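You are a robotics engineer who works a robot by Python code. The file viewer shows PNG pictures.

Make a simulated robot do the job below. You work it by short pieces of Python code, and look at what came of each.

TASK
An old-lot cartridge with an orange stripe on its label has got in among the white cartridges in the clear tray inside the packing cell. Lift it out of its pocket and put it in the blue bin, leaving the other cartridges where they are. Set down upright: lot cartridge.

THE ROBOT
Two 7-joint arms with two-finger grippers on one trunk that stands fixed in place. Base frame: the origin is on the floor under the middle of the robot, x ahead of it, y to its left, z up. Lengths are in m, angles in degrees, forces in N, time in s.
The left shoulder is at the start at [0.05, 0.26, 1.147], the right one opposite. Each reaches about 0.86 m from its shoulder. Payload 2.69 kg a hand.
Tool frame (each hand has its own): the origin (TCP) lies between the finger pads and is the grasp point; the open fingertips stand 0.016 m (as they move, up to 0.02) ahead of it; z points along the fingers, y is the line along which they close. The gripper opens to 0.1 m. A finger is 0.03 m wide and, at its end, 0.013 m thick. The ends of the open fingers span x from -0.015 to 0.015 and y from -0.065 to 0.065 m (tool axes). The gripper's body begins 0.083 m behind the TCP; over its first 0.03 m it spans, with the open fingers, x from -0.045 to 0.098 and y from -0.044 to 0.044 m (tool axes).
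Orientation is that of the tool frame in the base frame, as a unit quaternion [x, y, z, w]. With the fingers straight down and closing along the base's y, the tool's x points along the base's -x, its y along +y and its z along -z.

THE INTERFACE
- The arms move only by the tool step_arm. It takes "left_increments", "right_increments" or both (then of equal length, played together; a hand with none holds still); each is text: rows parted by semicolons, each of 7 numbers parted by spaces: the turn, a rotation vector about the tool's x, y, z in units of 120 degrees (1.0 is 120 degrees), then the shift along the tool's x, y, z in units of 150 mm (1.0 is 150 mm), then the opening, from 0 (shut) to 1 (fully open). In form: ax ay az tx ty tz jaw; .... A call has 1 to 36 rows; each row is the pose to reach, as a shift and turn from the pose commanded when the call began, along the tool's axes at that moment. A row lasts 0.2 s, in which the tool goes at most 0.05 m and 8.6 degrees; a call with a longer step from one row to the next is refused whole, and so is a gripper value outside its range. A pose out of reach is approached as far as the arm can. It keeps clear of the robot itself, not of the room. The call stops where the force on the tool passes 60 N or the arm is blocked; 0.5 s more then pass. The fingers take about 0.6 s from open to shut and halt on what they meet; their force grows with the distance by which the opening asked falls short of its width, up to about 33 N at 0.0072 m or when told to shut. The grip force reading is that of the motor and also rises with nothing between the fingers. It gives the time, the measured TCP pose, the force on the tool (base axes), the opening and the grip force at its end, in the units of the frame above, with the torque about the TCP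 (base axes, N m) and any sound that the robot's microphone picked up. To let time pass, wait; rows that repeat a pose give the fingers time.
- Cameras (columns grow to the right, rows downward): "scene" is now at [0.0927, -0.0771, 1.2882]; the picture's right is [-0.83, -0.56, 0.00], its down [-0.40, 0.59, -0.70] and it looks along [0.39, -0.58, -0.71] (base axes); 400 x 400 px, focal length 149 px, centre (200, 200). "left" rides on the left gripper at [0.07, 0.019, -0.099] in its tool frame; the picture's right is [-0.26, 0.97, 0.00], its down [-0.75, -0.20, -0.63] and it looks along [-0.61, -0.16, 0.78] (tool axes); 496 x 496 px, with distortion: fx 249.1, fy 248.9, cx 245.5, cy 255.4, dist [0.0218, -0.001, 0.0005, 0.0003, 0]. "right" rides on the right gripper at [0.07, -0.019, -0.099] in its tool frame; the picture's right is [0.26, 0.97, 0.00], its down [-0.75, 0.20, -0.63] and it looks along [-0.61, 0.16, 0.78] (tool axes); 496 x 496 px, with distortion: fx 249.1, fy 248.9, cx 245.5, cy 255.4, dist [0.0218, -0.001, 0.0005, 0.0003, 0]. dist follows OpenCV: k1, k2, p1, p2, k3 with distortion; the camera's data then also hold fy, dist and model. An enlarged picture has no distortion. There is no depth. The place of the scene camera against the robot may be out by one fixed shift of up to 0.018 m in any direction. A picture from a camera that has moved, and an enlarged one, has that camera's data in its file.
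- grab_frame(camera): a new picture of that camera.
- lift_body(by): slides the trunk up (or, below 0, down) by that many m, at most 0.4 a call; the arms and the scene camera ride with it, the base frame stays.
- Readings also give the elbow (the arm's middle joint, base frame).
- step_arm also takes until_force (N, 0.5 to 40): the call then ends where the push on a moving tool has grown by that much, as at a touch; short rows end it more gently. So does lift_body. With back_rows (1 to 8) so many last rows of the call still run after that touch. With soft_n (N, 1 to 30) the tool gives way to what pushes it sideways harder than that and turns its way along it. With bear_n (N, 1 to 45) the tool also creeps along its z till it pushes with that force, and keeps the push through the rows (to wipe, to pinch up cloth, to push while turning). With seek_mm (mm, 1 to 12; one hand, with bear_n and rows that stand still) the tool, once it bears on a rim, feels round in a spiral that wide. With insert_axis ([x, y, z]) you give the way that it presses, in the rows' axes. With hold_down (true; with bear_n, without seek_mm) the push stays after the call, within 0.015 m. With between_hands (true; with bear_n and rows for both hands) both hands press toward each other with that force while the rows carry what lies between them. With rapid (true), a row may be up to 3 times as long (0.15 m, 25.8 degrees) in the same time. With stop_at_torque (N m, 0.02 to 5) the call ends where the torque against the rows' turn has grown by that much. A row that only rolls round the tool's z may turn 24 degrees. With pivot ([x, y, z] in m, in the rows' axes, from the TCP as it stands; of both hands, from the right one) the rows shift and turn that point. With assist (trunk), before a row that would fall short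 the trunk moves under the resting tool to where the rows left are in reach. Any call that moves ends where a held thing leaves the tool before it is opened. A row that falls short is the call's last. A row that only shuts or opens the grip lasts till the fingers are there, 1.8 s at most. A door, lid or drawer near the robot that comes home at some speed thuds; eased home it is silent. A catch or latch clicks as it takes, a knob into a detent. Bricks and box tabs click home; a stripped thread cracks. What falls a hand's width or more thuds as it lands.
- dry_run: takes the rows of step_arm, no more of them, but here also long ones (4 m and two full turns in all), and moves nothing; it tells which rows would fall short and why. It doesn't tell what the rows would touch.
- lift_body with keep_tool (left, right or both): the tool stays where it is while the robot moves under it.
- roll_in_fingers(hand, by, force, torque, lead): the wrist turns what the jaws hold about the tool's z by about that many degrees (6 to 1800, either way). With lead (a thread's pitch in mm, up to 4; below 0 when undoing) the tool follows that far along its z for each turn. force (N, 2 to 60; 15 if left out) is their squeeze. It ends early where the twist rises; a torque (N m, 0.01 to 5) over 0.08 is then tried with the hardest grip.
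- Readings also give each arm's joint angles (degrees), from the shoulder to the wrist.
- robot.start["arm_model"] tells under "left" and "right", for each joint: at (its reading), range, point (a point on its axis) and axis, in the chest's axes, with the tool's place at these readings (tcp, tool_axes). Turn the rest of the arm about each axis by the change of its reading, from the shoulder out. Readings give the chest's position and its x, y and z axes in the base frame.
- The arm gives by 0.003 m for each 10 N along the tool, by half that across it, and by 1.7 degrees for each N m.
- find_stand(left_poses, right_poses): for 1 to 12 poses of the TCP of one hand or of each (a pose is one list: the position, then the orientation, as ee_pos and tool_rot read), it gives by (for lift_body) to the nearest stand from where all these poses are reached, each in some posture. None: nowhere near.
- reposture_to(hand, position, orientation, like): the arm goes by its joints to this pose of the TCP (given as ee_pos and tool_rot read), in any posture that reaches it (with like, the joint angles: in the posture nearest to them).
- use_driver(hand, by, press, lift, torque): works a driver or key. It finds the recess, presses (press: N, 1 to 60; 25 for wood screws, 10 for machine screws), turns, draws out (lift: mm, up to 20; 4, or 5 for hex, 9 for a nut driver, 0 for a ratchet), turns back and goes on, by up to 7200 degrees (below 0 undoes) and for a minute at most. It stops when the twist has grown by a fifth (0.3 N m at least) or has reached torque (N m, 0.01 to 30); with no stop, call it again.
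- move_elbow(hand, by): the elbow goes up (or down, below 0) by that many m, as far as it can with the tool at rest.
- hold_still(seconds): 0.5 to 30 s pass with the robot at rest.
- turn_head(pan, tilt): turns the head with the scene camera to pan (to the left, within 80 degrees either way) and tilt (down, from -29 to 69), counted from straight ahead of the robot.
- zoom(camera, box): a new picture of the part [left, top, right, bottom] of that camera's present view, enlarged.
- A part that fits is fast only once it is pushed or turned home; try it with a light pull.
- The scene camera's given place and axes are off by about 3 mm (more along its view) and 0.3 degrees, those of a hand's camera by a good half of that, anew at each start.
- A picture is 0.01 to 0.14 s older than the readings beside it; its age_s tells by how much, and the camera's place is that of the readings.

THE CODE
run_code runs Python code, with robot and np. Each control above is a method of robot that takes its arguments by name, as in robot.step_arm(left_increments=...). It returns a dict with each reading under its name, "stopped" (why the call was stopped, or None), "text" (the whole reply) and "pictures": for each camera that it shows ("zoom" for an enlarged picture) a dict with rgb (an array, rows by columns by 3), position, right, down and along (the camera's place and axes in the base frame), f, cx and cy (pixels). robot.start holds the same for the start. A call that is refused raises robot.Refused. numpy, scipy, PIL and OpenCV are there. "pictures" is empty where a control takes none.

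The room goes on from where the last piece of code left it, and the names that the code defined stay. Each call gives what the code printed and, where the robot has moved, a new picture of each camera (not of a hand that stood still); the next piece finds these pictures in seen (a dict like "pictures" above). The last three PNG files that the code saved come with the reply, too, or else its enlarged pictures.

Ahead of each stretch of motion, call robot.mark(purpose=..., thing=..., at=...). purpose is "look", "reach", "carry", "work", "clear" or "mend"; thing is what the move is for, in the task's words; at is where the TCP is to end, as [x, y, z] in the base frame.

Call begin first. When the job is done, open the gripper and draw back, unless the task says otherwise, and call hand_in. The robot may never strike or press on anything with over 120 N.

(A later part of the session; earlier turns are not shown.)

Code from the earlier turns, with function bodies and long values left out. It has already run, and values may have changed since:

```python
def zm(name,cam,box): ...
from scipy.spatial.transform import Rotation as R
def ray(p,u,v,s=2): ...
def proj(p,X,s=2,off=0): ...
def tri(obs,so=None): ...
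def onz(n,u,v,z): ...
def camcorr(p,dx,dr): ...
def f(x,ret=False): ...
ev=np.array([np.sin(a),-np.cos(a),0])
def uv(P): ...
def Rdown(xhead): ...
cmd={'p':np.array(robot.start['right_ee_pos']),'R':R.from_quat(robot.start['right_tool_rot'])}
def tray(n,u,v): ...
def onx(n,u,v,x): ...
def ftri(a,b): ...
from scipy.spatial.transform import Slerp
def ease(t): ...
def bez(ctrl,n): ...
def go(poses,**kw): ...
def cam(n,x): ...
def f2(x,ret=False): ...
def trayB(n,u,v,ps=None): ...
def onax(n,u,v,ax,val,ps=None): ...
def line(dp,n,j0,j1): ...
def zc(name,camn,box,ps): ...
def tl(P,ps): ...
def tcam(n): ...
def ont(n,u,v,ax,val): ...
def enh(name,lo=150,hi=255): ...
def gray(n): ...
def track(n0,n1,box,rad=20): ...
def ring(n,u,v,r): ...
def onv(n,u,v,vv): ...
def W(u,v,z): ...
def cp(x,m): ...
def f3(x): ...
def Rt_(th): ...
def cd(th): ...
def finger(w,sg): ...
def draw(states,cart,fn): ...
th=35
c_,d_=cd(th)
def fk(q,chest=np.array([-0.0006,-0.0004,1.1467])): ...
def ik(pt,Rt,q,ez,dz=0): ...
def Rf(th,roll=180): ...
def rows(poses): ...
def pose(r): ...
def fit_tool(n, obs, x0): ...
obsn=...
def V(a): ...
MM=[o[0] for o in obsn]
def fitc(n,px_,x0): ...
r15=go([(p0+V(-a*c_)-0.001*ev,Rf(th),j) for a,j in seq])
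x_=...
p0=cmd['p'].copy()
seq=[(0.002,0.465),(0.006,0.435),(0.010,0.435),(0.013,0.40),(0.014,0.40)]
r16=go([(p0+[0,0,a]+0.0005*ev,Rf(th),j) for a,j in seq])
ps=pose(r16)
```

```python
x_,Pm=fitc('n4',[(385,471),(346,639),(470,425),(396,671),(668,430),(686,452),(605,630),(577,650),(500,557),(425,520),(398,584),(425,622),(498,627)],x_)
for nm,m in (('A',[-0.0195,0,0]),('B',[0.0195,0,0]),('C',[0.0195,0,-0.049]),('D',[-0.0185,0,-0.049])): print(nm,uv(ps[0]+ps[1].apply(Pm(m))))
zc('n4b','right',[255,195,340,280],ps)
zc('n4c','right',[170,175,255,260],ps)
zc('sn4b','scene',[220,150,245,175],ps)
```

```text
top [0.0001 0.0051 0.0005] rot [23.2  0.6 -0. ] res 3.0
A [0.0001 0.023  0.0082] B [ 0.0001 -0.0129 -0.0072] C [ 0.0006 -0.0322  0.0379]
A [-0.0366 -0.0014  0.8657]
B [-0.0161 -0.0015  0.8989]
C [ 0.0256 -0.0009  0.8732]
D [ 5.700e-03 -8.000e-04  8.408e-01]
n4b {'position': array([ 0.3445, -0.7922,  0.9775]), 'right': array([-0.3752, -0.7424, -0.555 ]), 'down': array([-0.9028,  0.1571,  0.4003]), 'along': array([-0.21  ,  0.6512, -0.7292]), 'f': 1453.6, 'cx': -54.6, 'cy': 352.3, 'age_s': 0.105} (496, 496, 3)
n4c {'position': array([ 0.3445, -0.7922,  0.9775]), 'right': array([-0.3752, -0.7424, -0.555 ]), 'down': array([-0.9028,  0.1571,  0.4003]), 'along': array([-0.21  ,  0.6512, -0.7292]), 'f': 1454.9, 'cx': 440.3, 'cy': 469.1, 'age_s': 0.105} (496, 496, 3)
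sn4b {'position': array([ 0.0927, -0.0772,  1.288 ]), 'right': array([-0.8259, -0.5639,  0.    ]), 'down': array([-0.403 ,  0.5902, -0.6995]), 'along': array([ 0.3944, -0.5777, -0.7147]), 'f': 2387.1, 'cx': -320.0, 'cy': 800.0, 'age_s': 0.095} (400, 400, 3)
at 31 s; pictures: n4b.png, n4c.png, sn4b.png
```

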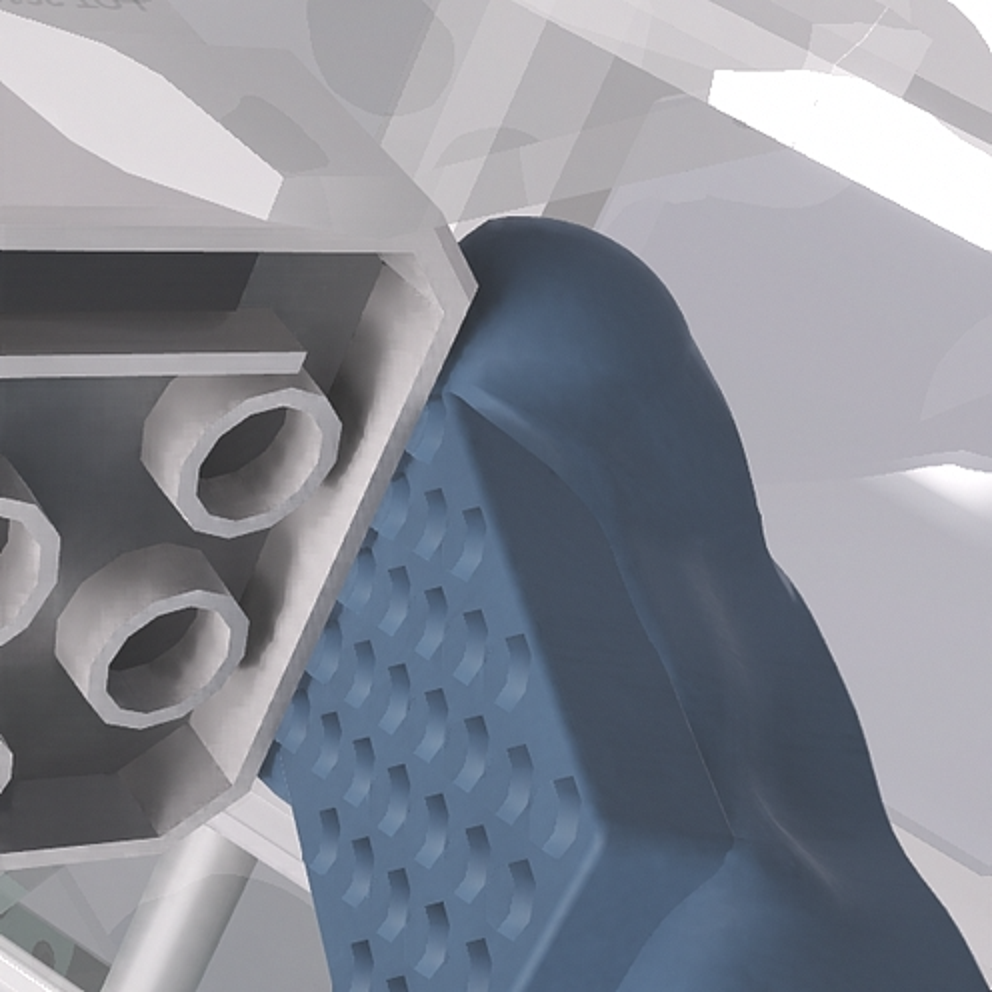

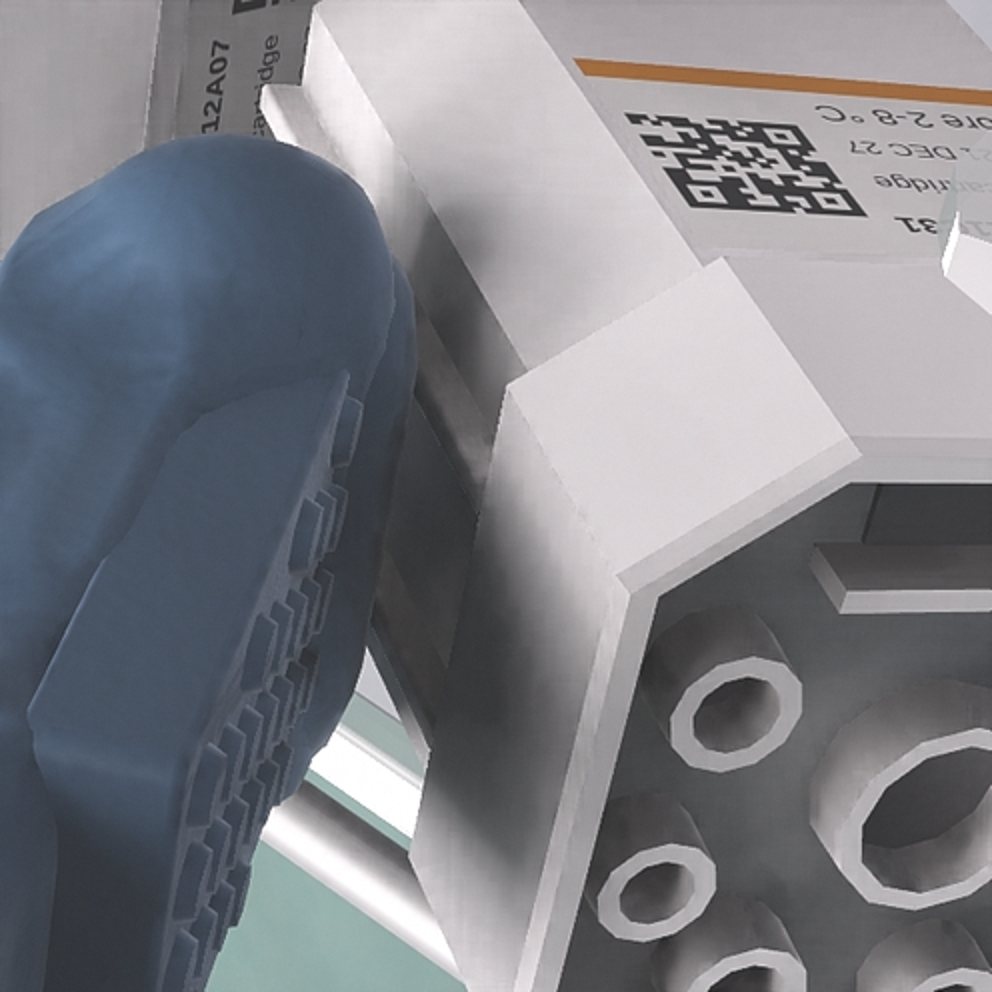

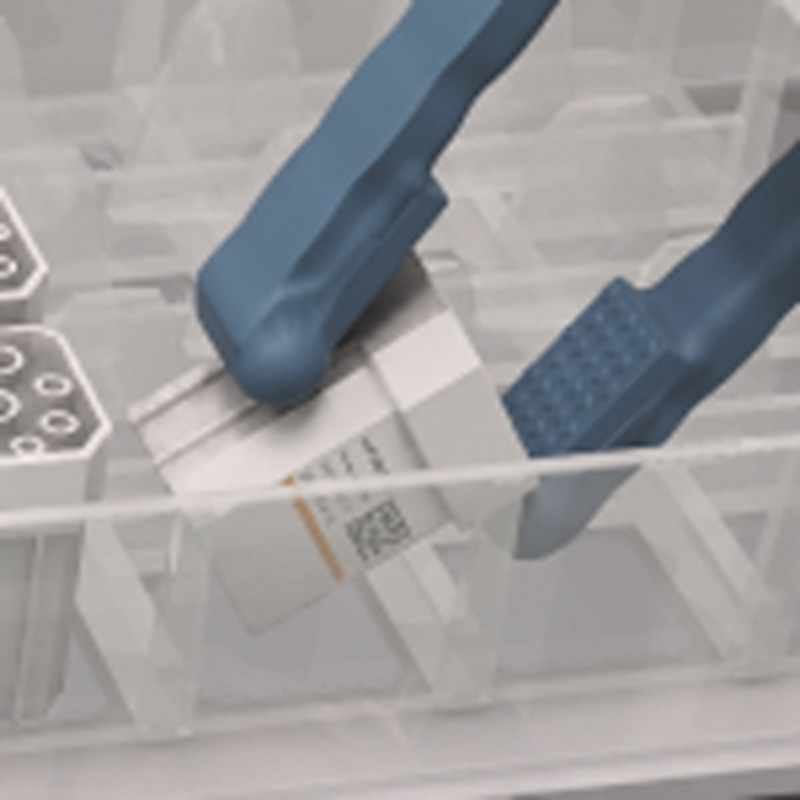

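```python
off=uv(cmd['p'])-uv(ps[0]);print(off)
A0=np.array([-0.0366,0.8657]);A1=np.array([-0.0712,0.8985])
pts,e=bez([np.insert(A0,1,0),[-0.043,0,0.9005],np.insert(A1,1,0)],11)
st=[];carts=[]
for p,s in zip(pts,e):
    t=35*(1-s);c,d=cd(t);A=p[[0,2]]
    k=min(1,s/0.6)
    tcp=A+(0.023-0.0033*k)*c-0.0082*d
    st.append((tcp,t,0.040 if A[1]<0.874 else 0.0355))
    for ph in (23,0):
        if ph==0 and A[1]<0.874: continue
        cc_,dd_=cd(t+ph);carts.append([A,A+0.039*cc_,A+0.039*cc_+0.049*dd_,A+0.049*dd_])
draw(st,carts,'plan.png')
posesB=[(W(p[0],uv(cmd['p'])[1]-0.0003,p[1]),Rf(t),w*10) for p,t,w in st]
print(uv(cmd['p']),st[0],robot.dry_run(right_increments=rows(posesB))['text'])
```

```text
[ 0.0005 -0.0005 -0.0026]
[-0.022 -0.002  0.883] (array([-0.02251133,  0.88643014]), np.float64(34.291127038253705), 0.04) every row is in reach
at 31 s; pictures: scene, plan.png
```

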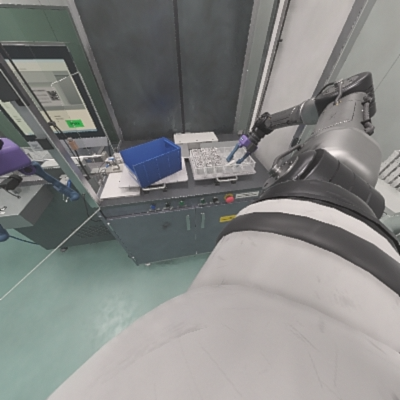

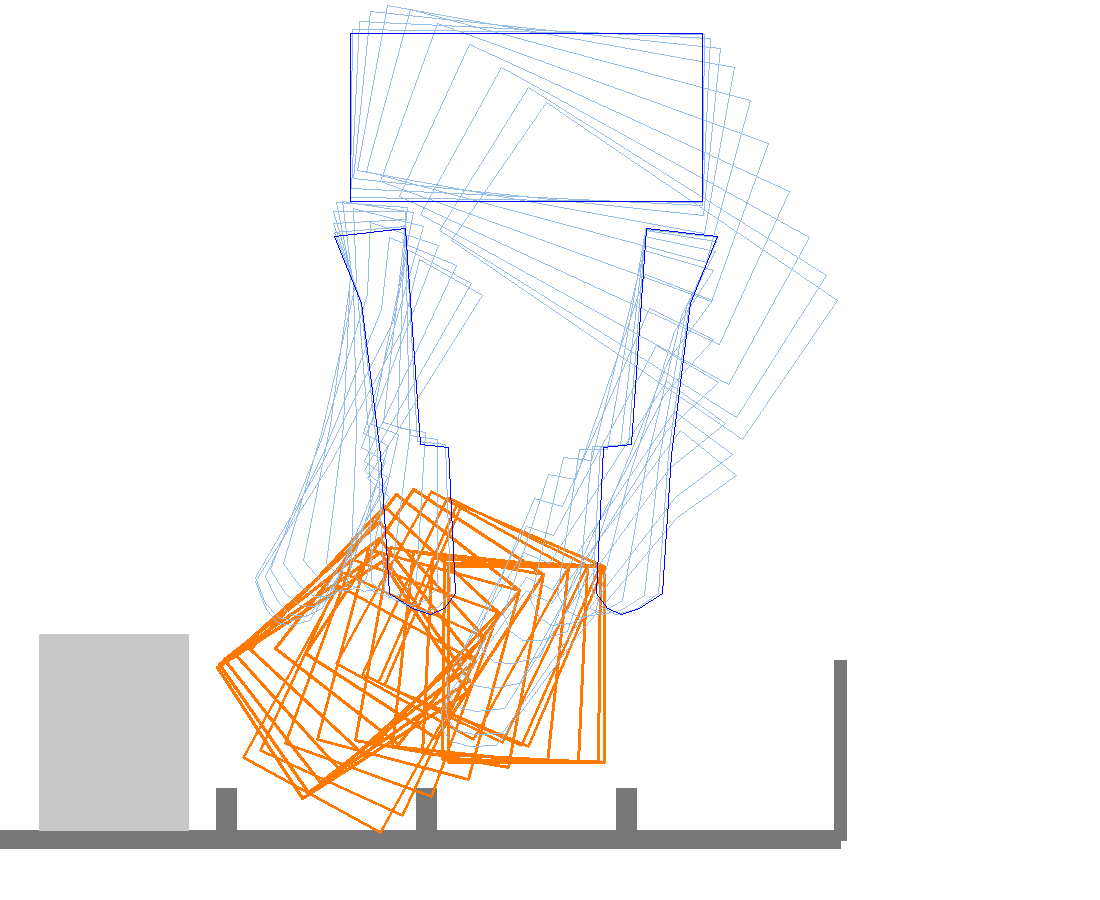

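```python
pts,e=bez([np.insert(A0,1,0),[-0.038,0,0.895],[-0.042,0,0.902],np.insert(A1,1,0)],12)
st=[];ok=True
for p,s in zip(pts,e):
    t=35*(1-s**1.25);c,d=cd(t);A=p[[0,2]]
    k=np.clip((s-0.2)/0.5,0,1)
    tcp=A+(0.023-0.0033*k)*c-0.0082*d+np.array([0,-0.002*(1-s)])
    w=0.040 if A[1]<0.879 else 0.0355
    st.append((tcp,t,w))
    Dd=A+0.049*cd(t+(23 if w>0.039 else 0))[1];print(A.round(4),round(t,1),w,Dd.round(4))
    if Dd[1]<0.835 or (Dd[0]<-0.02 and Dd[1]<0.847): ok=False
posesB=[(W(p[0],uv(cmd['p'])[1]-0.0003,p[1]),Rf(t),w*10) for p,t,w in st]
if ok:
    robot.mark(purpose='mend',thing='old-lot cartridge with the orange stripe',at=[float(v) for v in posesB[-1][0]])
    r17=go(posesB);ps=pose(r17);print(uv(ps[0]))
    zc('n5','right',[130,110,370,350],ps)
    zc('sn5','scene',[215,140,255,180],ps)
```

```text
[-0.0366  0.8667] 34.8 0.04 [0.0048 0.8406]
[-0.0368  0.8696] 33.8 0.04 [0.0042 0.8428]
[-0.0372  0.8743] 31.8 0.04 [0.0029 0.8461]
[-0.0379  0.8804] 28.8 0.0355 [-0.0143  0.8375]
[-0.0395  0.8873] 24.9 0.0355 [-0.0189  0.8429]
[-0.0431  0.894 ] 20.3 0.0355 [-0.0261  0.848 ]
[-0.0495  0.898 ] 15.4 0.0355 [-0.0365  0.8508]
[-0.0565  0.8992] 10.6 0.0355 [-0.0475  0.8511]
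[-0.0626  0.8993] 6.3 0.0355 [-0.0572  0.8505]
[-0.0673  0.8989] 2.9 0.0355 [-0.0648  0.85  ]
[-0.0702  0.8986] 0.7 0.0355 [-0.0696  0.8496]
[-0.0712  0.8985] 0.0 0.0355 [-0.0712  0.8495]
time: 33.9
right_ee_pos: [0.304, -0.735, 0.9086]
right_tool_rot: [0.924, -0.382, 0.0, -0.002]
right_contact_force: [0.8, -0.1, -0.4]
right_moment: [-0.03, 0.02, 0.01]
right_gripper_width: 0.0422
right_gripper_force: 24.9
right_joint angles: [7.9, 108.1, -40.6, 75.3, -61.9, 65.6, 16.2]
right_elbow: [0.0523, -0.5772, 1.2367]
right joints allow a turn about the tool's z of: [210.0, -190.0]
trunk travel left (down, up): [-0.205, 0.118]
chest position: [-0.0007, -0.0004, 1.1466]
chest axes: [[1.0, 0.0, 0.0001], [0.0, 1.0, 0.0], [-0.0001, 0.0, 1.0]]
head pan, tilt: [-55.7, 45.6] 
stopped None
[-0.0525 -0.0014  0.9086]
n5 {'position': array([ 0.366 , -0.7697,  1.0089]), 'right': array([-0.5015, -0.8652, -0.0022]), 'down': array([-0.6727,  0.3882,  0.6299]), 'along': array([-0.5441,  0.3174, -0.7766]), 'f': 517.1, 'cx': 238.8, 'cy': 300.0, 'age_s': 0.087} (496, 496, 3)
sn5 {'position': array([ 0.0926, -0.0771,  1.2879]), 'right': array([-8.259e-01, -5.639e-01, -1.000e-04]), 'down': array([-0.4029,  0.5902, -0.6996]), 'along': array([ 0.3945, -0.5777, -0.7146]), 'f': 1492.0, 'cx': -150.0, 'cy': 600.0, 'age_s': 0.111} (400, 400, 3)
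at 34 s; pictures: scene, right, n5.png, sn5.png
```

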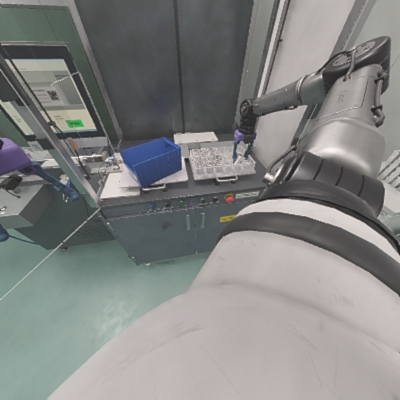

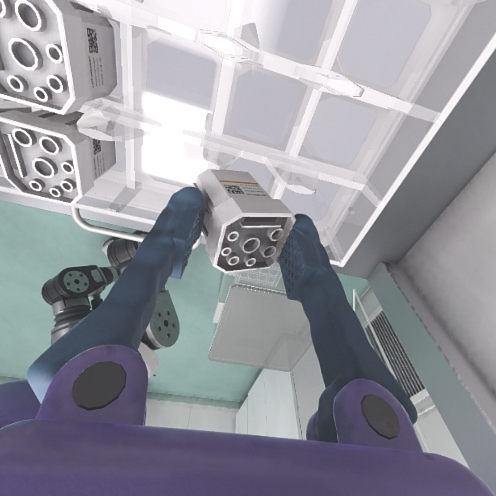

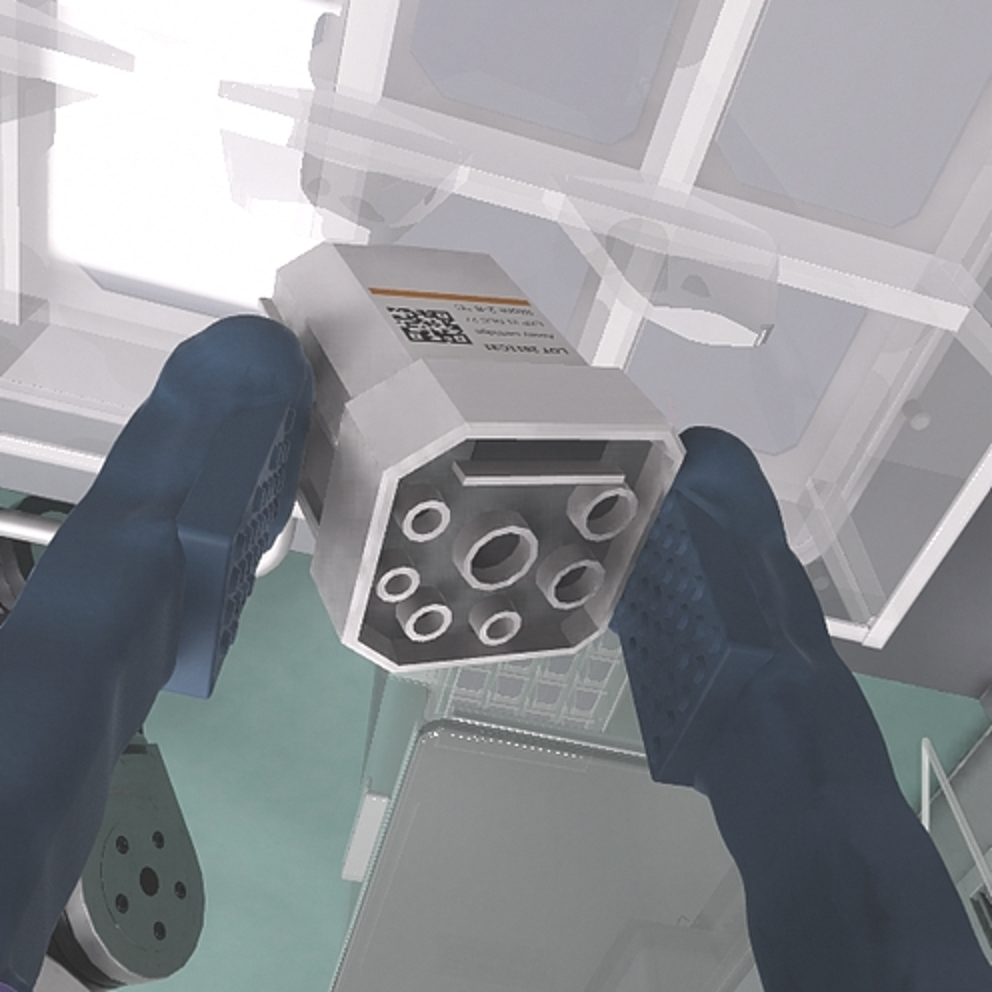

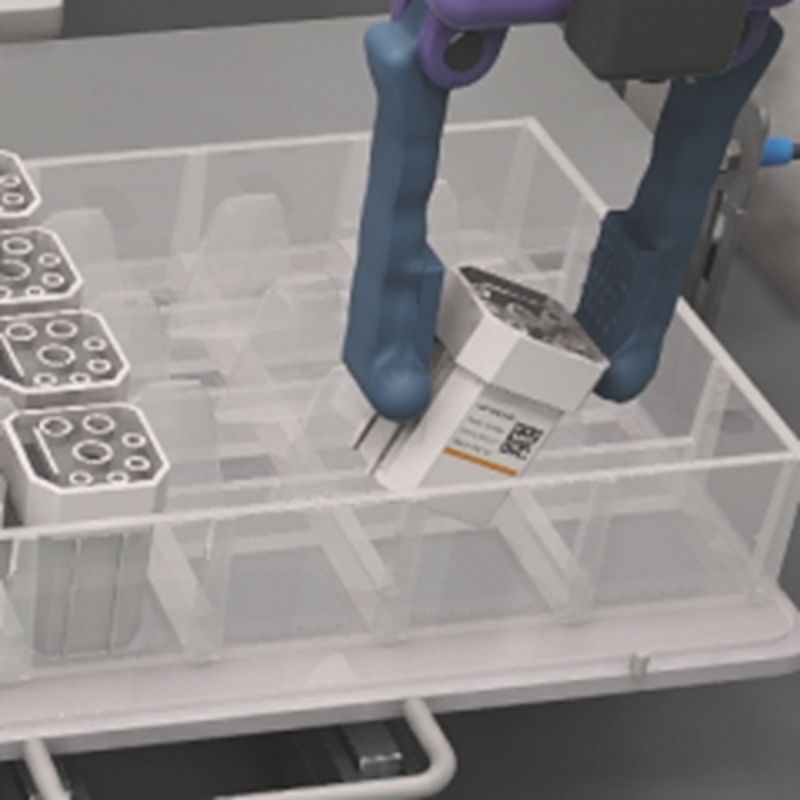

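```python
off=uv(cmd['p'])-uv(ps[0]);print(off)
tc=np.array([0.0001,0.0053,0.0005])
top0=cmd['p']+cmd['R'].apply(tc)
top1=W(-0.0515+0.0006,uv(cmd['p'])[1],0.8815+0.003)
pts,e=bez([top0,top1+[0,0,0.018],top1],8)
posesC=[]
for p,s in zip(pts,e):
    Rr=Rf(-23*min(1,s/0.68));posesC.append((p-Rr.apply(tc),Rr,0.355))
    print([uv(posesC[-1][0]+Rr.apply(Pm(m)))[[0,2]] for m in ([0.0195,0,-0.049],[-0.0185,0,-0.049])])
robot.mark(purpose='mend',thing='old-lot cartridge with the orange stripe',at=[float(v) for v in posesC[-1][0]-[0,0,0.004]])
r18=go(posesC)
if r18['stopped'] is None and abs(r18['right_contact_force'][2])<2:
    p0=cmd['p'].copy()
    r18=go([(p0-[0,0,dz],Rf(-23),0.355) for dz in (0.0015,0.003,0.0042,0.0054,0.0066,0.0078)],until_force=2)
ps=pose(r18);print(uv(ps[0]),uv(ps[0]+ps[1].apply(tc)))
zc('n6','right',[130,110,370,350],ps)
zc('sn6','scene',[215,140,255,180],ps)
```

```text
[ 0.001  -0.0009 -0.0019]
[array([-0.0195,  0.8675]), array([-0.0547,  0.8533])]
[array([-0.0203,  0.8633]), array([-0.0564,  0.8514])]
[array([-0.0228,  0.8569]), array([-0.0598,  0.8485])]
[array([-0.0268,  0.8494]), array([-0.0646,  0.8453])]
[array([-0.0313,  0.8426]), array([-0.0693,  0.8425])]
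[array([-0.0311,  0.8389]), array([-0.0691,  0.8388])]
[array([-0.031 ,  0.8364]), array([-0.069 ,  0.8362])]
[array([-0.031 ,  0.8355]), array([-0.069 ,  0.8354])]
time: 35.6
right_ee_pos: [0.3075, -0.7305, 0.8835]
right_tool_rot: [0.905, -0.376, -0.076, 0.186]
right_contact_force: [1.0, 0.5, -0.8]
right_moment: [0.01, 0.04, 0.02]
right_gripper_width: 0.0422
right_gripper_force: 24.9
right_joint angles: [-19.8, 106.7, -14.4, 79.8, -86.3, 73.0, 37.5]
right_elbow: [0.0985, -0.5776, 1.2287]
right joints allow a turn about the tool's z of: [130.0, -210.0]
trunk travel left (down, up): [-0.205, 0.118]
chest position: [-0.0006, -0.0004, 1.1466]
chest axes: [[1.0, 0.0, 0.0], [0.0, 1.0, 0.0001], [0.0, -0.0001, 1.0]]
head pan, tilt: [-55.7, 45.6] 
stopped None
time: 37.2
right_ee_pos: [0.3069, -0.7307, 0.8811]
right_tool_rot: [0.905, -0.376, -0.076, 0.186]
right_contact_force: [-0.6, 0.1, 0.0]
right_moment: [-0.02, 0.02, 0.01]
right_gripper_width: 0.0422
right_gripper_force: 24.4
right_joint angles: [-20.5, 106.3, -14.1, 79.6, -86.5, 72.7, 37.5]
right_elbow: [0.0966, -0.5777, 1.2238]
right joints allow a turn about the tool's z of: [130.0, -210.0]
trunk travel left (down, up): [-0.205, 0.118]
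chest position: [-0.0006, -0.0004, 1.1466]
chest axes: [[1.0, 0.0, 0.0], [0.0, 1.0, 0.0], [0.0, 0.0, 1.0]]
head pan, tilt: [-55.7, 45.6]
stopped in row 5 (right hand): the force on the tool changed by as much as was asked; the commanded pose now lies on the row's line, as far along as the tool got 
stopped stopped in row 5 (right hand): the force on the tool changed by as much as was asked; the commanded pose now lies on the row's line, as far along as the tool got
[-0.0474 -0.0023  0.8811] [-0.0524 -0.0023  0.8827]
n6 {'position': array([ 0.397 , -0.7406,  0.9655]), 'right': array([-0.448 , -0.8097,  0.379 ]), 'down': array([-0.4857,  0.5763,  0.6573]), 'along': array([-0.7506,  0.1104, -0.6515]), 'f': 517.1, 'cx': 238.8, 'cy': 300.0, 'age_s': 0.096} (496, 496, 3)
sn6 {'position': array([ 0.0927, -0.0771,  1.2879]), 'right': array([-0.8259, -0.5639,  0.    ]), 'down': array([-0.403 ,  0.5902, -0.6995]), 'along': array([ 0.3944, -0.5777, -0.7146]), 'f': 1492.0, 'cx': -150.0, 'cy': 600.0, 'age_s': 0.12} (400, 400, 3)
at 37 s; pictures: scene, right, n6.png, sn6.png
```

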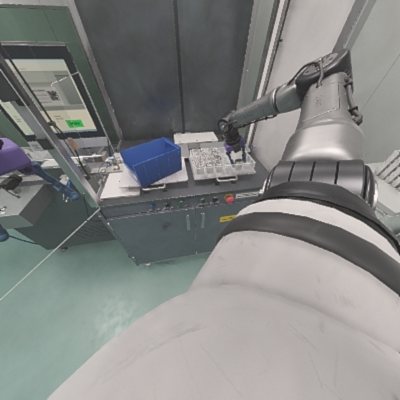

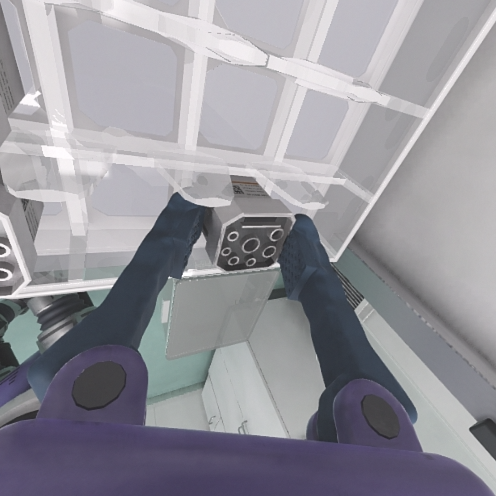

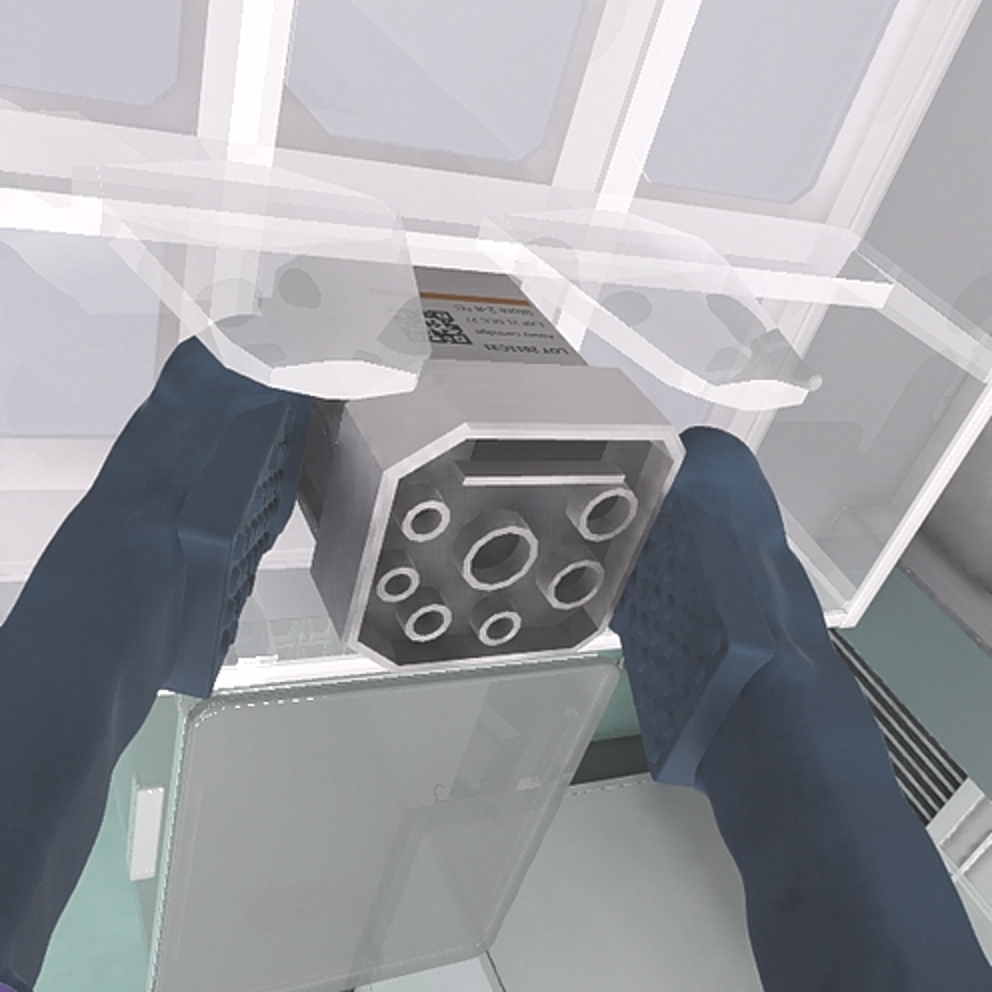

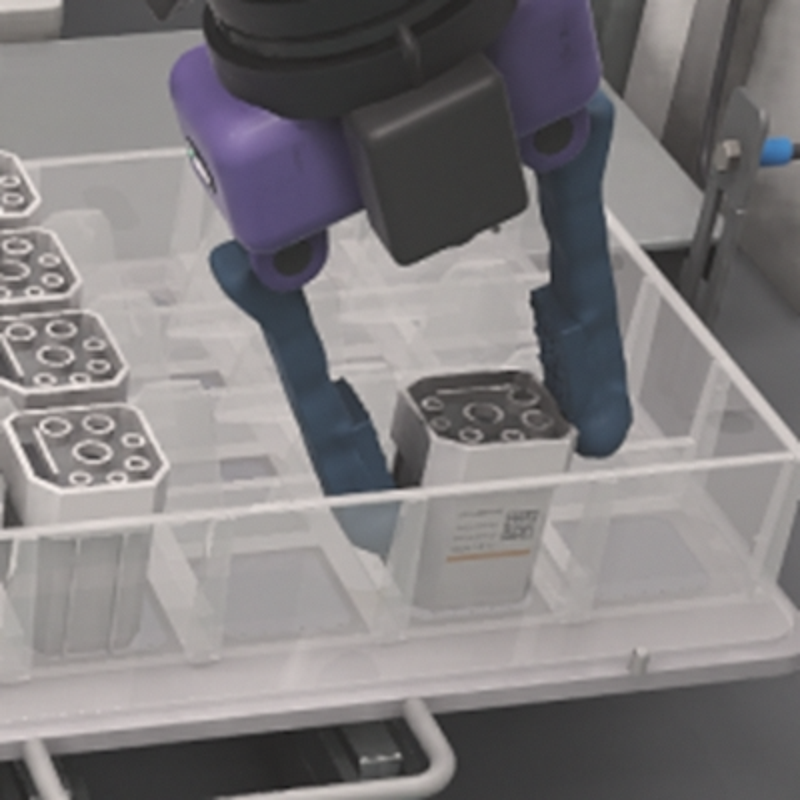

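```python
cmd['R']=Rf(-23)
lp=np.array([0,0,0.0157])
l0=cmd['p']+cmd['R'].apply(lp);l1=W(-0.0524,-0.0023,0.8603)
posesD=[(cmd['p'].copy(),Rf(-23),0.52)]
for s in ease(np.arange(1,7)/6):
    Rr=Rf(-23*(1-s));posesD.append((l0+(l1-l0)*s-Rr.apply(lp),Rr,0.52))
robot.mark(purpose='mend',thing='old-lot cartridge with the orange stripe',at=[float(v) for v in posesD[-1][0]])
r19=go(posesD);ps=pose(r19);print(uv(ps[0]))
zc('n7','right',[130,110,370,350],ps)
zc('sn7','scene',[215,140,255,180],ps)
```

```text
time: 39.1
right_ee_pos: [0.3038, -0.734, 0.8755]
right_tool_rot: [0.924, -0.383, 0.0, -0.001]
right_contact_force: [0.0, 0.7, -0.4]
right_moment: [-0.03, 0.0, -0.03]
right_gripper_width: 0.0527
right_gripper_force: 0.1
right_joint angles: [4.5, 105.0, -39.6, 74.2, -63.1, 62.5, 16.6]
right_elbow: [0.0607, -0.5822, 1.2154]
right joints allow a turn about the tool's z of: [220.0, -190.0]
trunk travel left (down, up): [-0.205, 0.118]
chest position: [-0.0007, -0.0003, 1.1466]
chest axes: [[1.0, 0.0, 0.0001], [0.0, 1.0, -0.0001], [-0.0001, 0.0001, 1.0]]
head pan, tilt: [-55.7, 45.6] 
stopped None
[-0.0519 -0.0022  0.8755]
n7 {'position': array([ 0.3664, -0.7704,  0.976 ]), 'right': array([-0.5029, -0.8643, -0.001 ]), 'down': array([-0.6709,  0.3897,  0.6309]), 'along': array([-0.5449,  0.3179, -0.7758]), 'f': 517.1, 'cx': 238.8, 'cy': 300.0, 'age_s': 0.112} (496, 496, 3)
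sn7 {'position': array([ 0.0926, -0.0771,  1.2879]), 'right': array([-8.258e-01, -5.639e-01, -1.000e-04]), 'down': array([-0.4029,  0.5901, -0.6996]), 'along': array([ 0.3945, -0.5778, -0.7145]), 'f': 1492.0, 'cx': -150.0, 'cy': 600.0, 'age_s': 0.103} (400, 400, 3)
at 39 s; pictures: scene, right, n7.png, sn7.png
```

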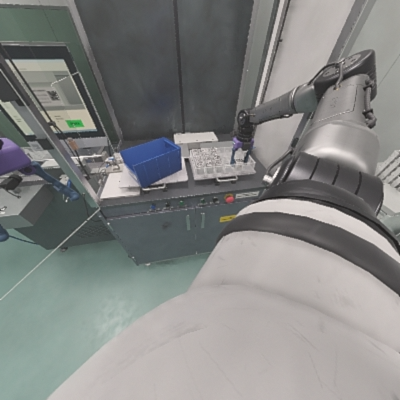

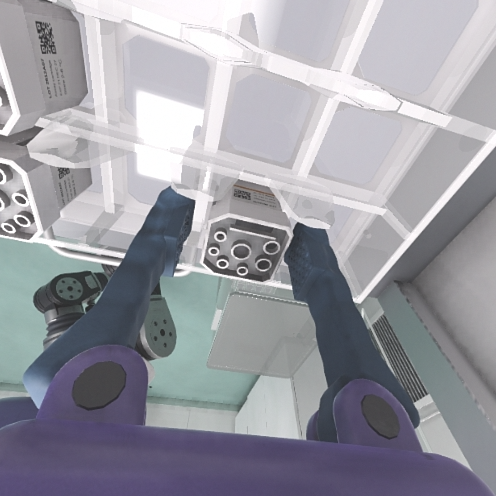

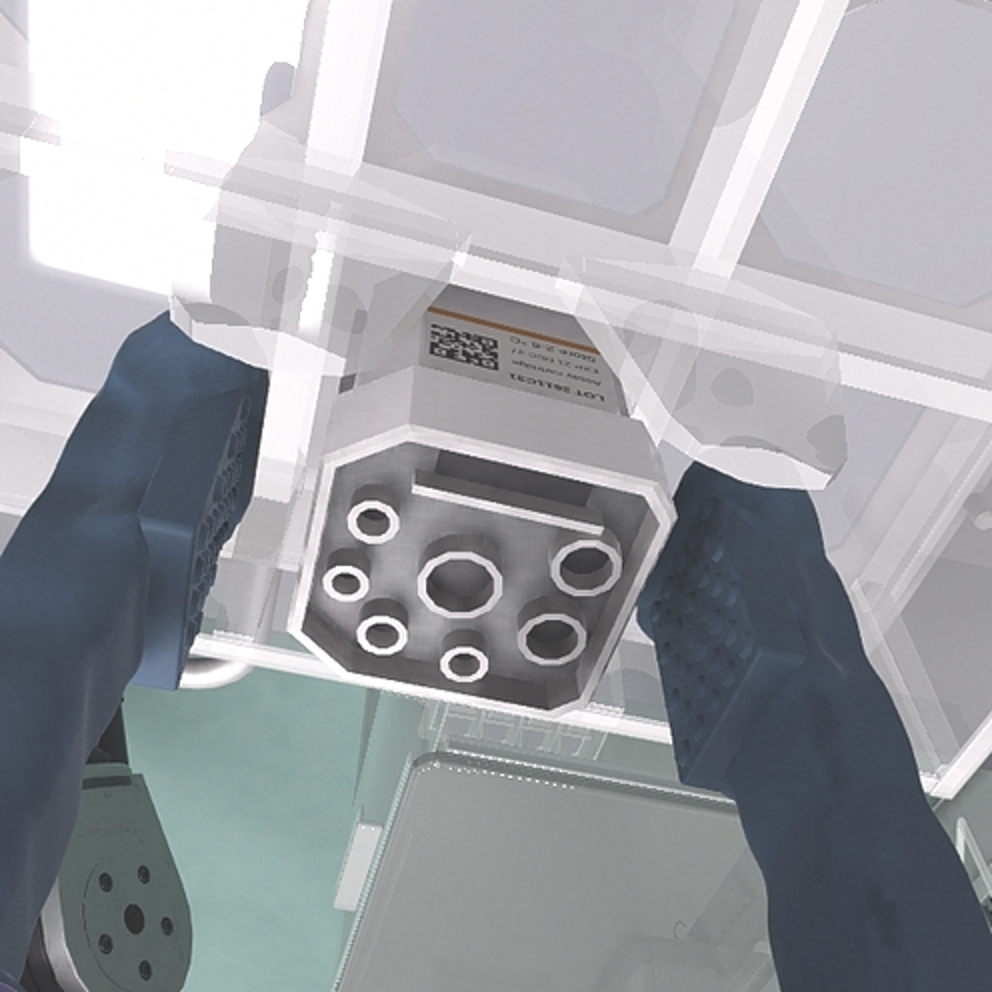

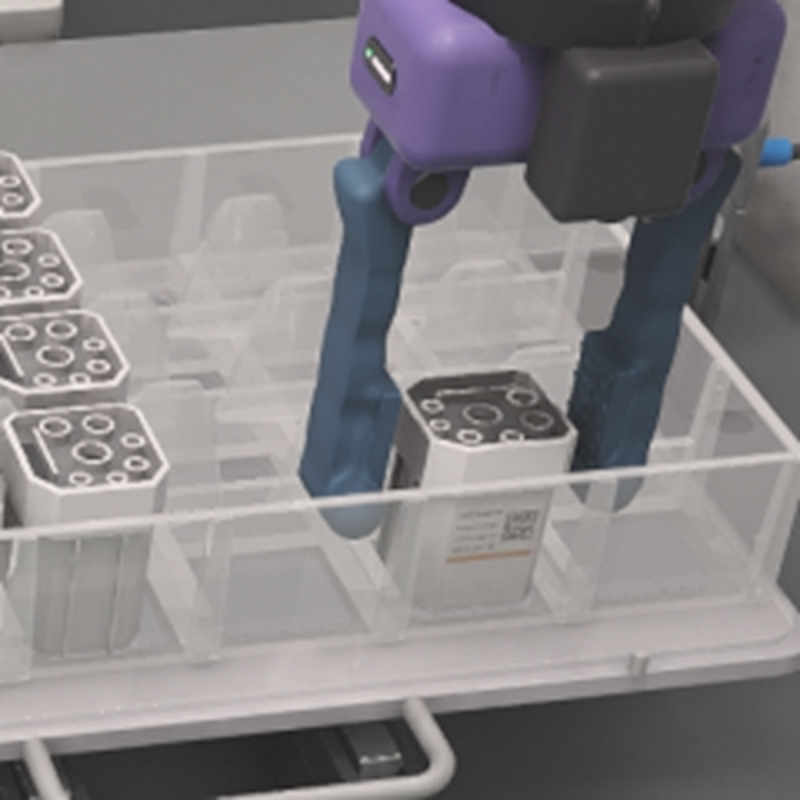

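```python
x_,Pm=fitc('n7',[(322,463),(290,630),(409,427),(340,679),(657,481),(677,516),(588,705),(553,716),(460,584),(373,521),(345,584),(383,635),(464,664)],[0,0,-0.006,0,0,0])
p0=cmd['p'].copy();J=0.30
dy=float(np.clip(x_[1],-0.002,0.002))
pp=p0+cmd['R'].apply([0,dy,0])
r20=go([(pp,Rf(0),0.44),(pp,Rf(0),0.37),(pp,Rf(0),J)]);ps=pose(r20);print(uv(ps[0]))
zc('n8','right',[130,110,370,350],ps)
zc('sn8','scene',[215,140,255,180],ps)
print(tri([('s_b',226,381),('r_b',780,648),('l_b',290,698)])[0],tri([('s_b',92,256),('r_b',606,845)])[0])
rim=np.array([onz('s_b',*p,0.955) for p in [(226,381),(92,256),(507,117),(667,210)]]);print(rim.round(4),rim.mean(0))
print([onz('s_b',*p,0.831).round(4) for p in [(305,594),(679,420)]])
```

```text
top [ 0.0003  0.0001 -0.0072] rot [1.2 0.4 0.3] res 1.6
A [ 0.0002  0.0196 -0.0068] B [ 0.0004 -0.0194 -0.0077] C [ 0.0008 -0.0205  0.0413]
time: 40.7
right_ee_pos: [0.3042, -0.7336, 0.8747]
right_tool_rot: [0.924, -0.383, 0.0, -0.001]
right_contact_force: [0.2, -0.5, 0.1]
right_mean force: [0.19, 0.21, 0.14]
right_moment: [-0.01, -0.01, 0.0]
right_gripper_width: 0.0374
right_gripper_force: 31.0
right_joint angles: [4.5, 105.2, -39.9, 74.5, -63.0, 62.2, 16.6]
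right_elbow: [0.0583, -0.5812, 1.2226]
right joints allow a turn about the tool's z of: [220.0, -190.0]
trunk travel left (down, up): [-0.205, 0.118]
chest position: [-0.0006, -0.0004, 1.1466]
chest axes: [[1.0, 0.0, 0.0], [0.0, 1.0, 0.0], [0.0, 0.0, 1.0]]
head pan, tilt: [-55.7, 45.6] 
stopped None
[-0.0513 -0.0022  0.8747]
n8 {'position': array([ 0.3669, -0.7694,  0.9749]), 'right': array([-0.5024, -0.8646, -0.0022]), 'down': array([-0.6713,  0.3885,  0.6312]), 'along': array([-0.5449,  0.3185, -0.7757]), 'f': 517.1, 'cx': 238.8, 'cy': 300.0, 'age_s': 0.111} (496, 496, 3)
sn8 {'position': array([ 0.0927, -0.0772,  1.2879]), 'right': array([-0.8259, -0.5639,  0.    ]), 'down': array([-0.403 ,  0.5902, -0.6995]), 'along': array([ 0.3944, -0.5777, -0.7147]), 'f': 1492.0, 'cx': -150.0, 'cy': 600.0, 'age_s': 0.102} (400, 400, 3)
[ 0.59216098 -0.34160359  0.95413371] [ 0.72647887 -0.37420882  0.95695211]
[[ 0.5927 -0.3429  0.955 ]
 [ 0.7305 -0.3761  0.955 ]
 [ 0.6785 -0.5999  0.955 ]
 [ 0.5378 -0.566   0.955 ]] [ 0.63488668 -0.47123108  0.955     ]
[array([ 0.5983, -0.3469,  0.831 ]), array([ 0.5417, -0.5643,  0.831 ])]
at 41 s; pictures: scene, right, n8.png, sn8.png
```

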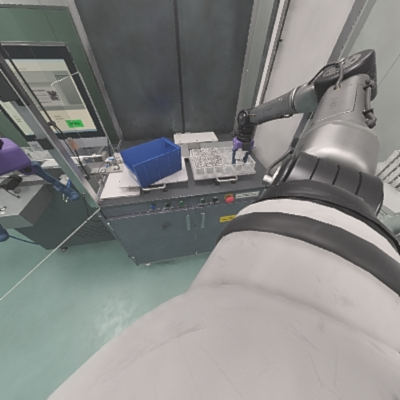

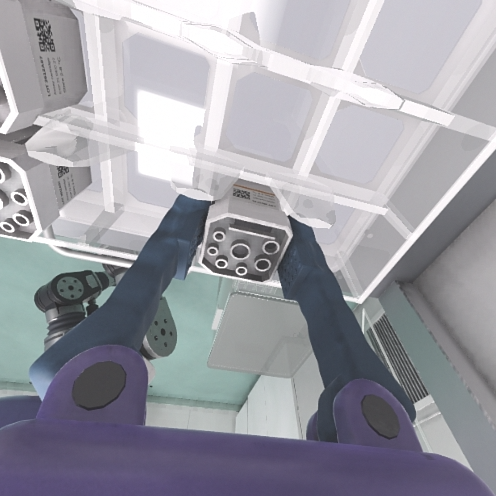

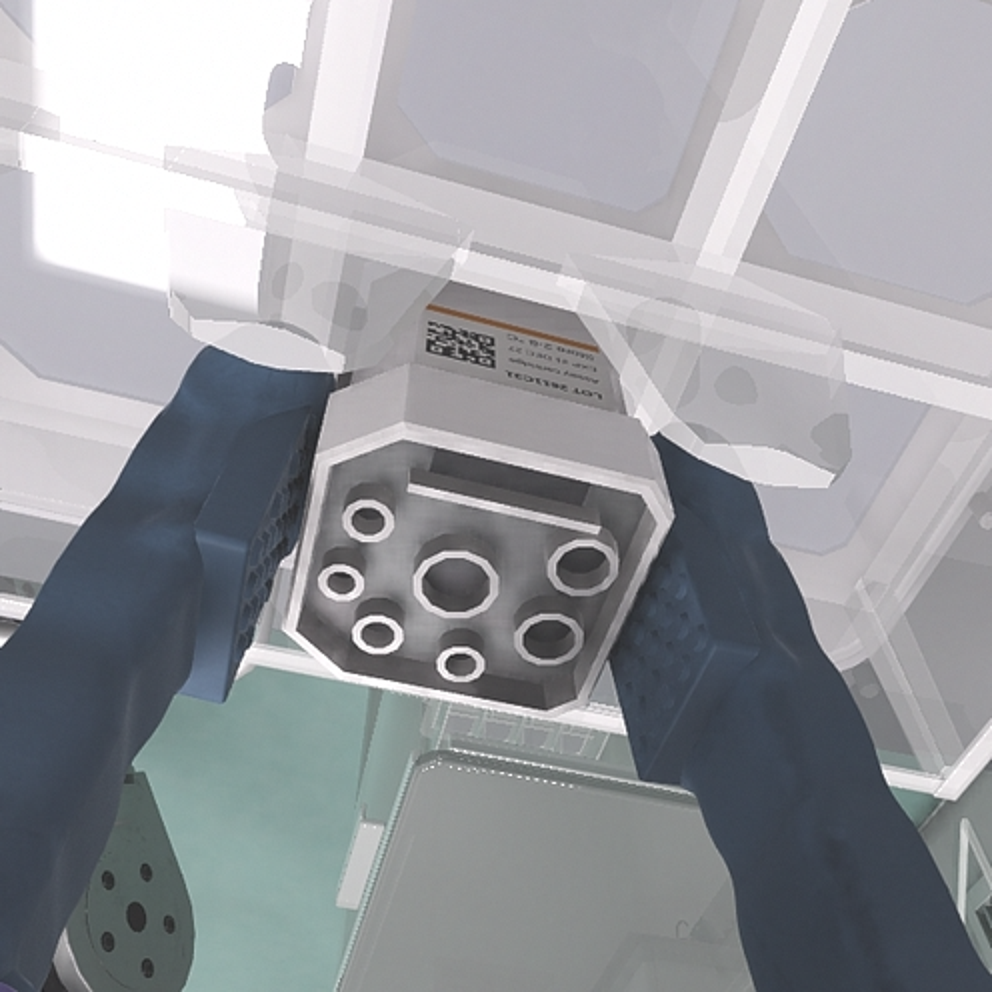

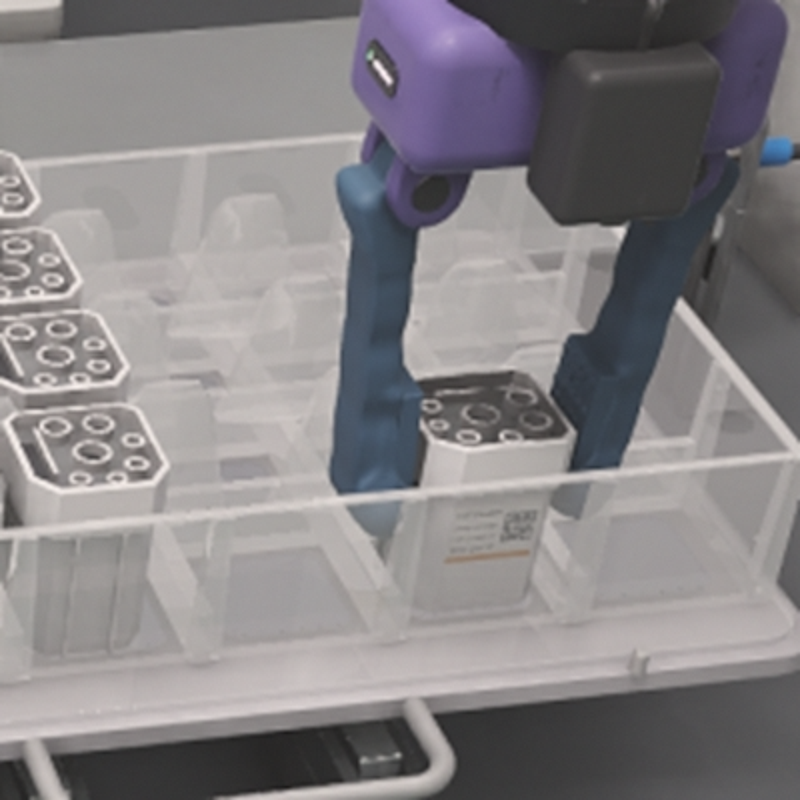

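```python
p0=cmd['p'].copy();tg=np.array([0.635,-0.455,0.0])
Rb=Rdown(-103.3)
pts,e=bez([p0,[p0[0],p0[1],0.99],[p0[0],p0[1],1.02],[p0[0],p0[1],1.04],tg+[0,0,1.06],tg+[0,0,1.0]],22)
sl=Slerp([0,1],R.concatenate([cmd['R'],Rb]))
posesE=[(p,sl(ease(np.clip((s-0.12)/0.85,0,1))),J) for p,s in zip(pts,e)]
bl=np.array([np.cos(np.radians(76.7)),np.sin(np.radians(76.7)),0]);bw=np.array([bl[1],-bl[0],0]);bc=np.array([0.634,-0.470,0])
ok=True
for p in pts:
    a,b=abs((p-bc)@bl),abs((p-bc)@bw)
    near=(a<0.116+0.04 and b<0.072+0.04) and not (a<0.06 and b<0.025)
    if near and p[2]-0.043<0.972: ok=False
    if p[2]<0.927 and np.linalg.norm((p-p0)[:2])>0.001: ok=False
    print(p.round(4),near)
print(ok,max((a[1].inv()*b[1]).magnitude() for a,b in zip(posesE,posesE[1:]))*57.3)
d=robot.dry_run(right_increments=rows(posesE+[(tg+[0,0,z],Rb,J) for z in (0.96,0.92,0.87)]))['text'];print(d)
if ok and 'every row is in reach' in d:
    robot.mark(purpose='carry',thing='old-lot cartridge with the orange stripe',at=[0.635,-0.455,0.877])
    r21=go(posesE);ps=pose(r21)
    zc('n9','right',[130,110,370,350],ps)
    zc('sn9','scene',[85,95,195,205],ps)
```

```text
[ 0.3033 -0.7343  0.8788] False
[ 0.3033 -0.7343  0.8873] False
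[ 0.3033 -0.7343  0.9011] False
[ 0.3034 -0.7342  0.9201] False
[ 0.304  -0.7337  0.9439] False
[ 0.3073 -0.731   0.9715] False
[ 0.32   -0.7203  0.998 ] False
[ 0.3433 -0.7007  1.0146] False
[ 0.3707 -0.6776  1.0241] False
[ 0.4    -0.6529  1.0299] False
[ 0.4301 -0.6275  1.0335] False
[ 0.4604 -0.6021  1.0355] False
[ 0.49   -0.5771  1.0361] False
[ 0.5184 -0.5532  1.0356] True
[ 0.545  -0.5308  1.0339] True
[ 0.5692 -0.5104  1.0312] True
[ 0.5905 -0.4925  1.0275] True
[ 0.6083 -0.4775  1.0227] False
[ 0.622  -0.4659  1.0167] False
[ 0.6311 -0.4583  1.0097] False
[ 0.6347 -0.4553  1.0028] False
[ 0.635 -0.455  1.   ] False
True 7.666432207252872
every row is in reach
time: 45.7
right_ee_pos: [0.6332, -0.4553, 0.999]
right_tool_rot: [-0.621, 0.784, -0.001, 0.003]
right_contact_force: [0.5, -0.6, -0.4]
right_moment: [-0.01, 0.04, 0.01]
right_gripper_width: 0.0374
right_gripper_force: 31.1
right_joint angles: [-66.4, 146.6, 38.6, 44.4, -48.9, 80.1, 101.6]
right_elbow: [0.3124, -0.4304, 1.2436]
right joints allow a turn about the tool's z of: [0.0, 0.0]
trunk travel left (down, up): [-0.205, 0.118]
chest position: [-0.0006, -0.0004, 1.1465]
chest axes: [[1.0, 0.0, 0.0], [0.0, 1.0, 0.0], [0.0, 0.0, 1.0]]
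head pan, tilt: [-55.7, 45.6] 
stopped None
n9 {'position': array([ 0.6357, -0.5266,  1.0994]), 'right': array([-0.9996, -0.0289, -0.0059]), 'down': array([-0.0261,  0.7741,  0.6325]), 'along': array([-0.0137,  0.6324, -0.7746]), 'f': 517.1, 'cx': 238.8, 'cy': 300.0, 'age_s': 0.1} (496, 496, 3)
sn9 {'position': array([ 0.0927, -0.0771,  1.2878]), 'right': array([-0.8258, -0.5639,  0.    ]), 'down': array([-0.403 ,  0.5901, -0.6995]), 'along': array([ 0.3945, -0.5777, -0.7146]), 'f': 542.5, 'cx': 418.2, 'cy': 381.8, 'age_s': 0.09} (400, 400, 3)
at 46 s; pictures: scene, right, n9.png, sn9.png
```

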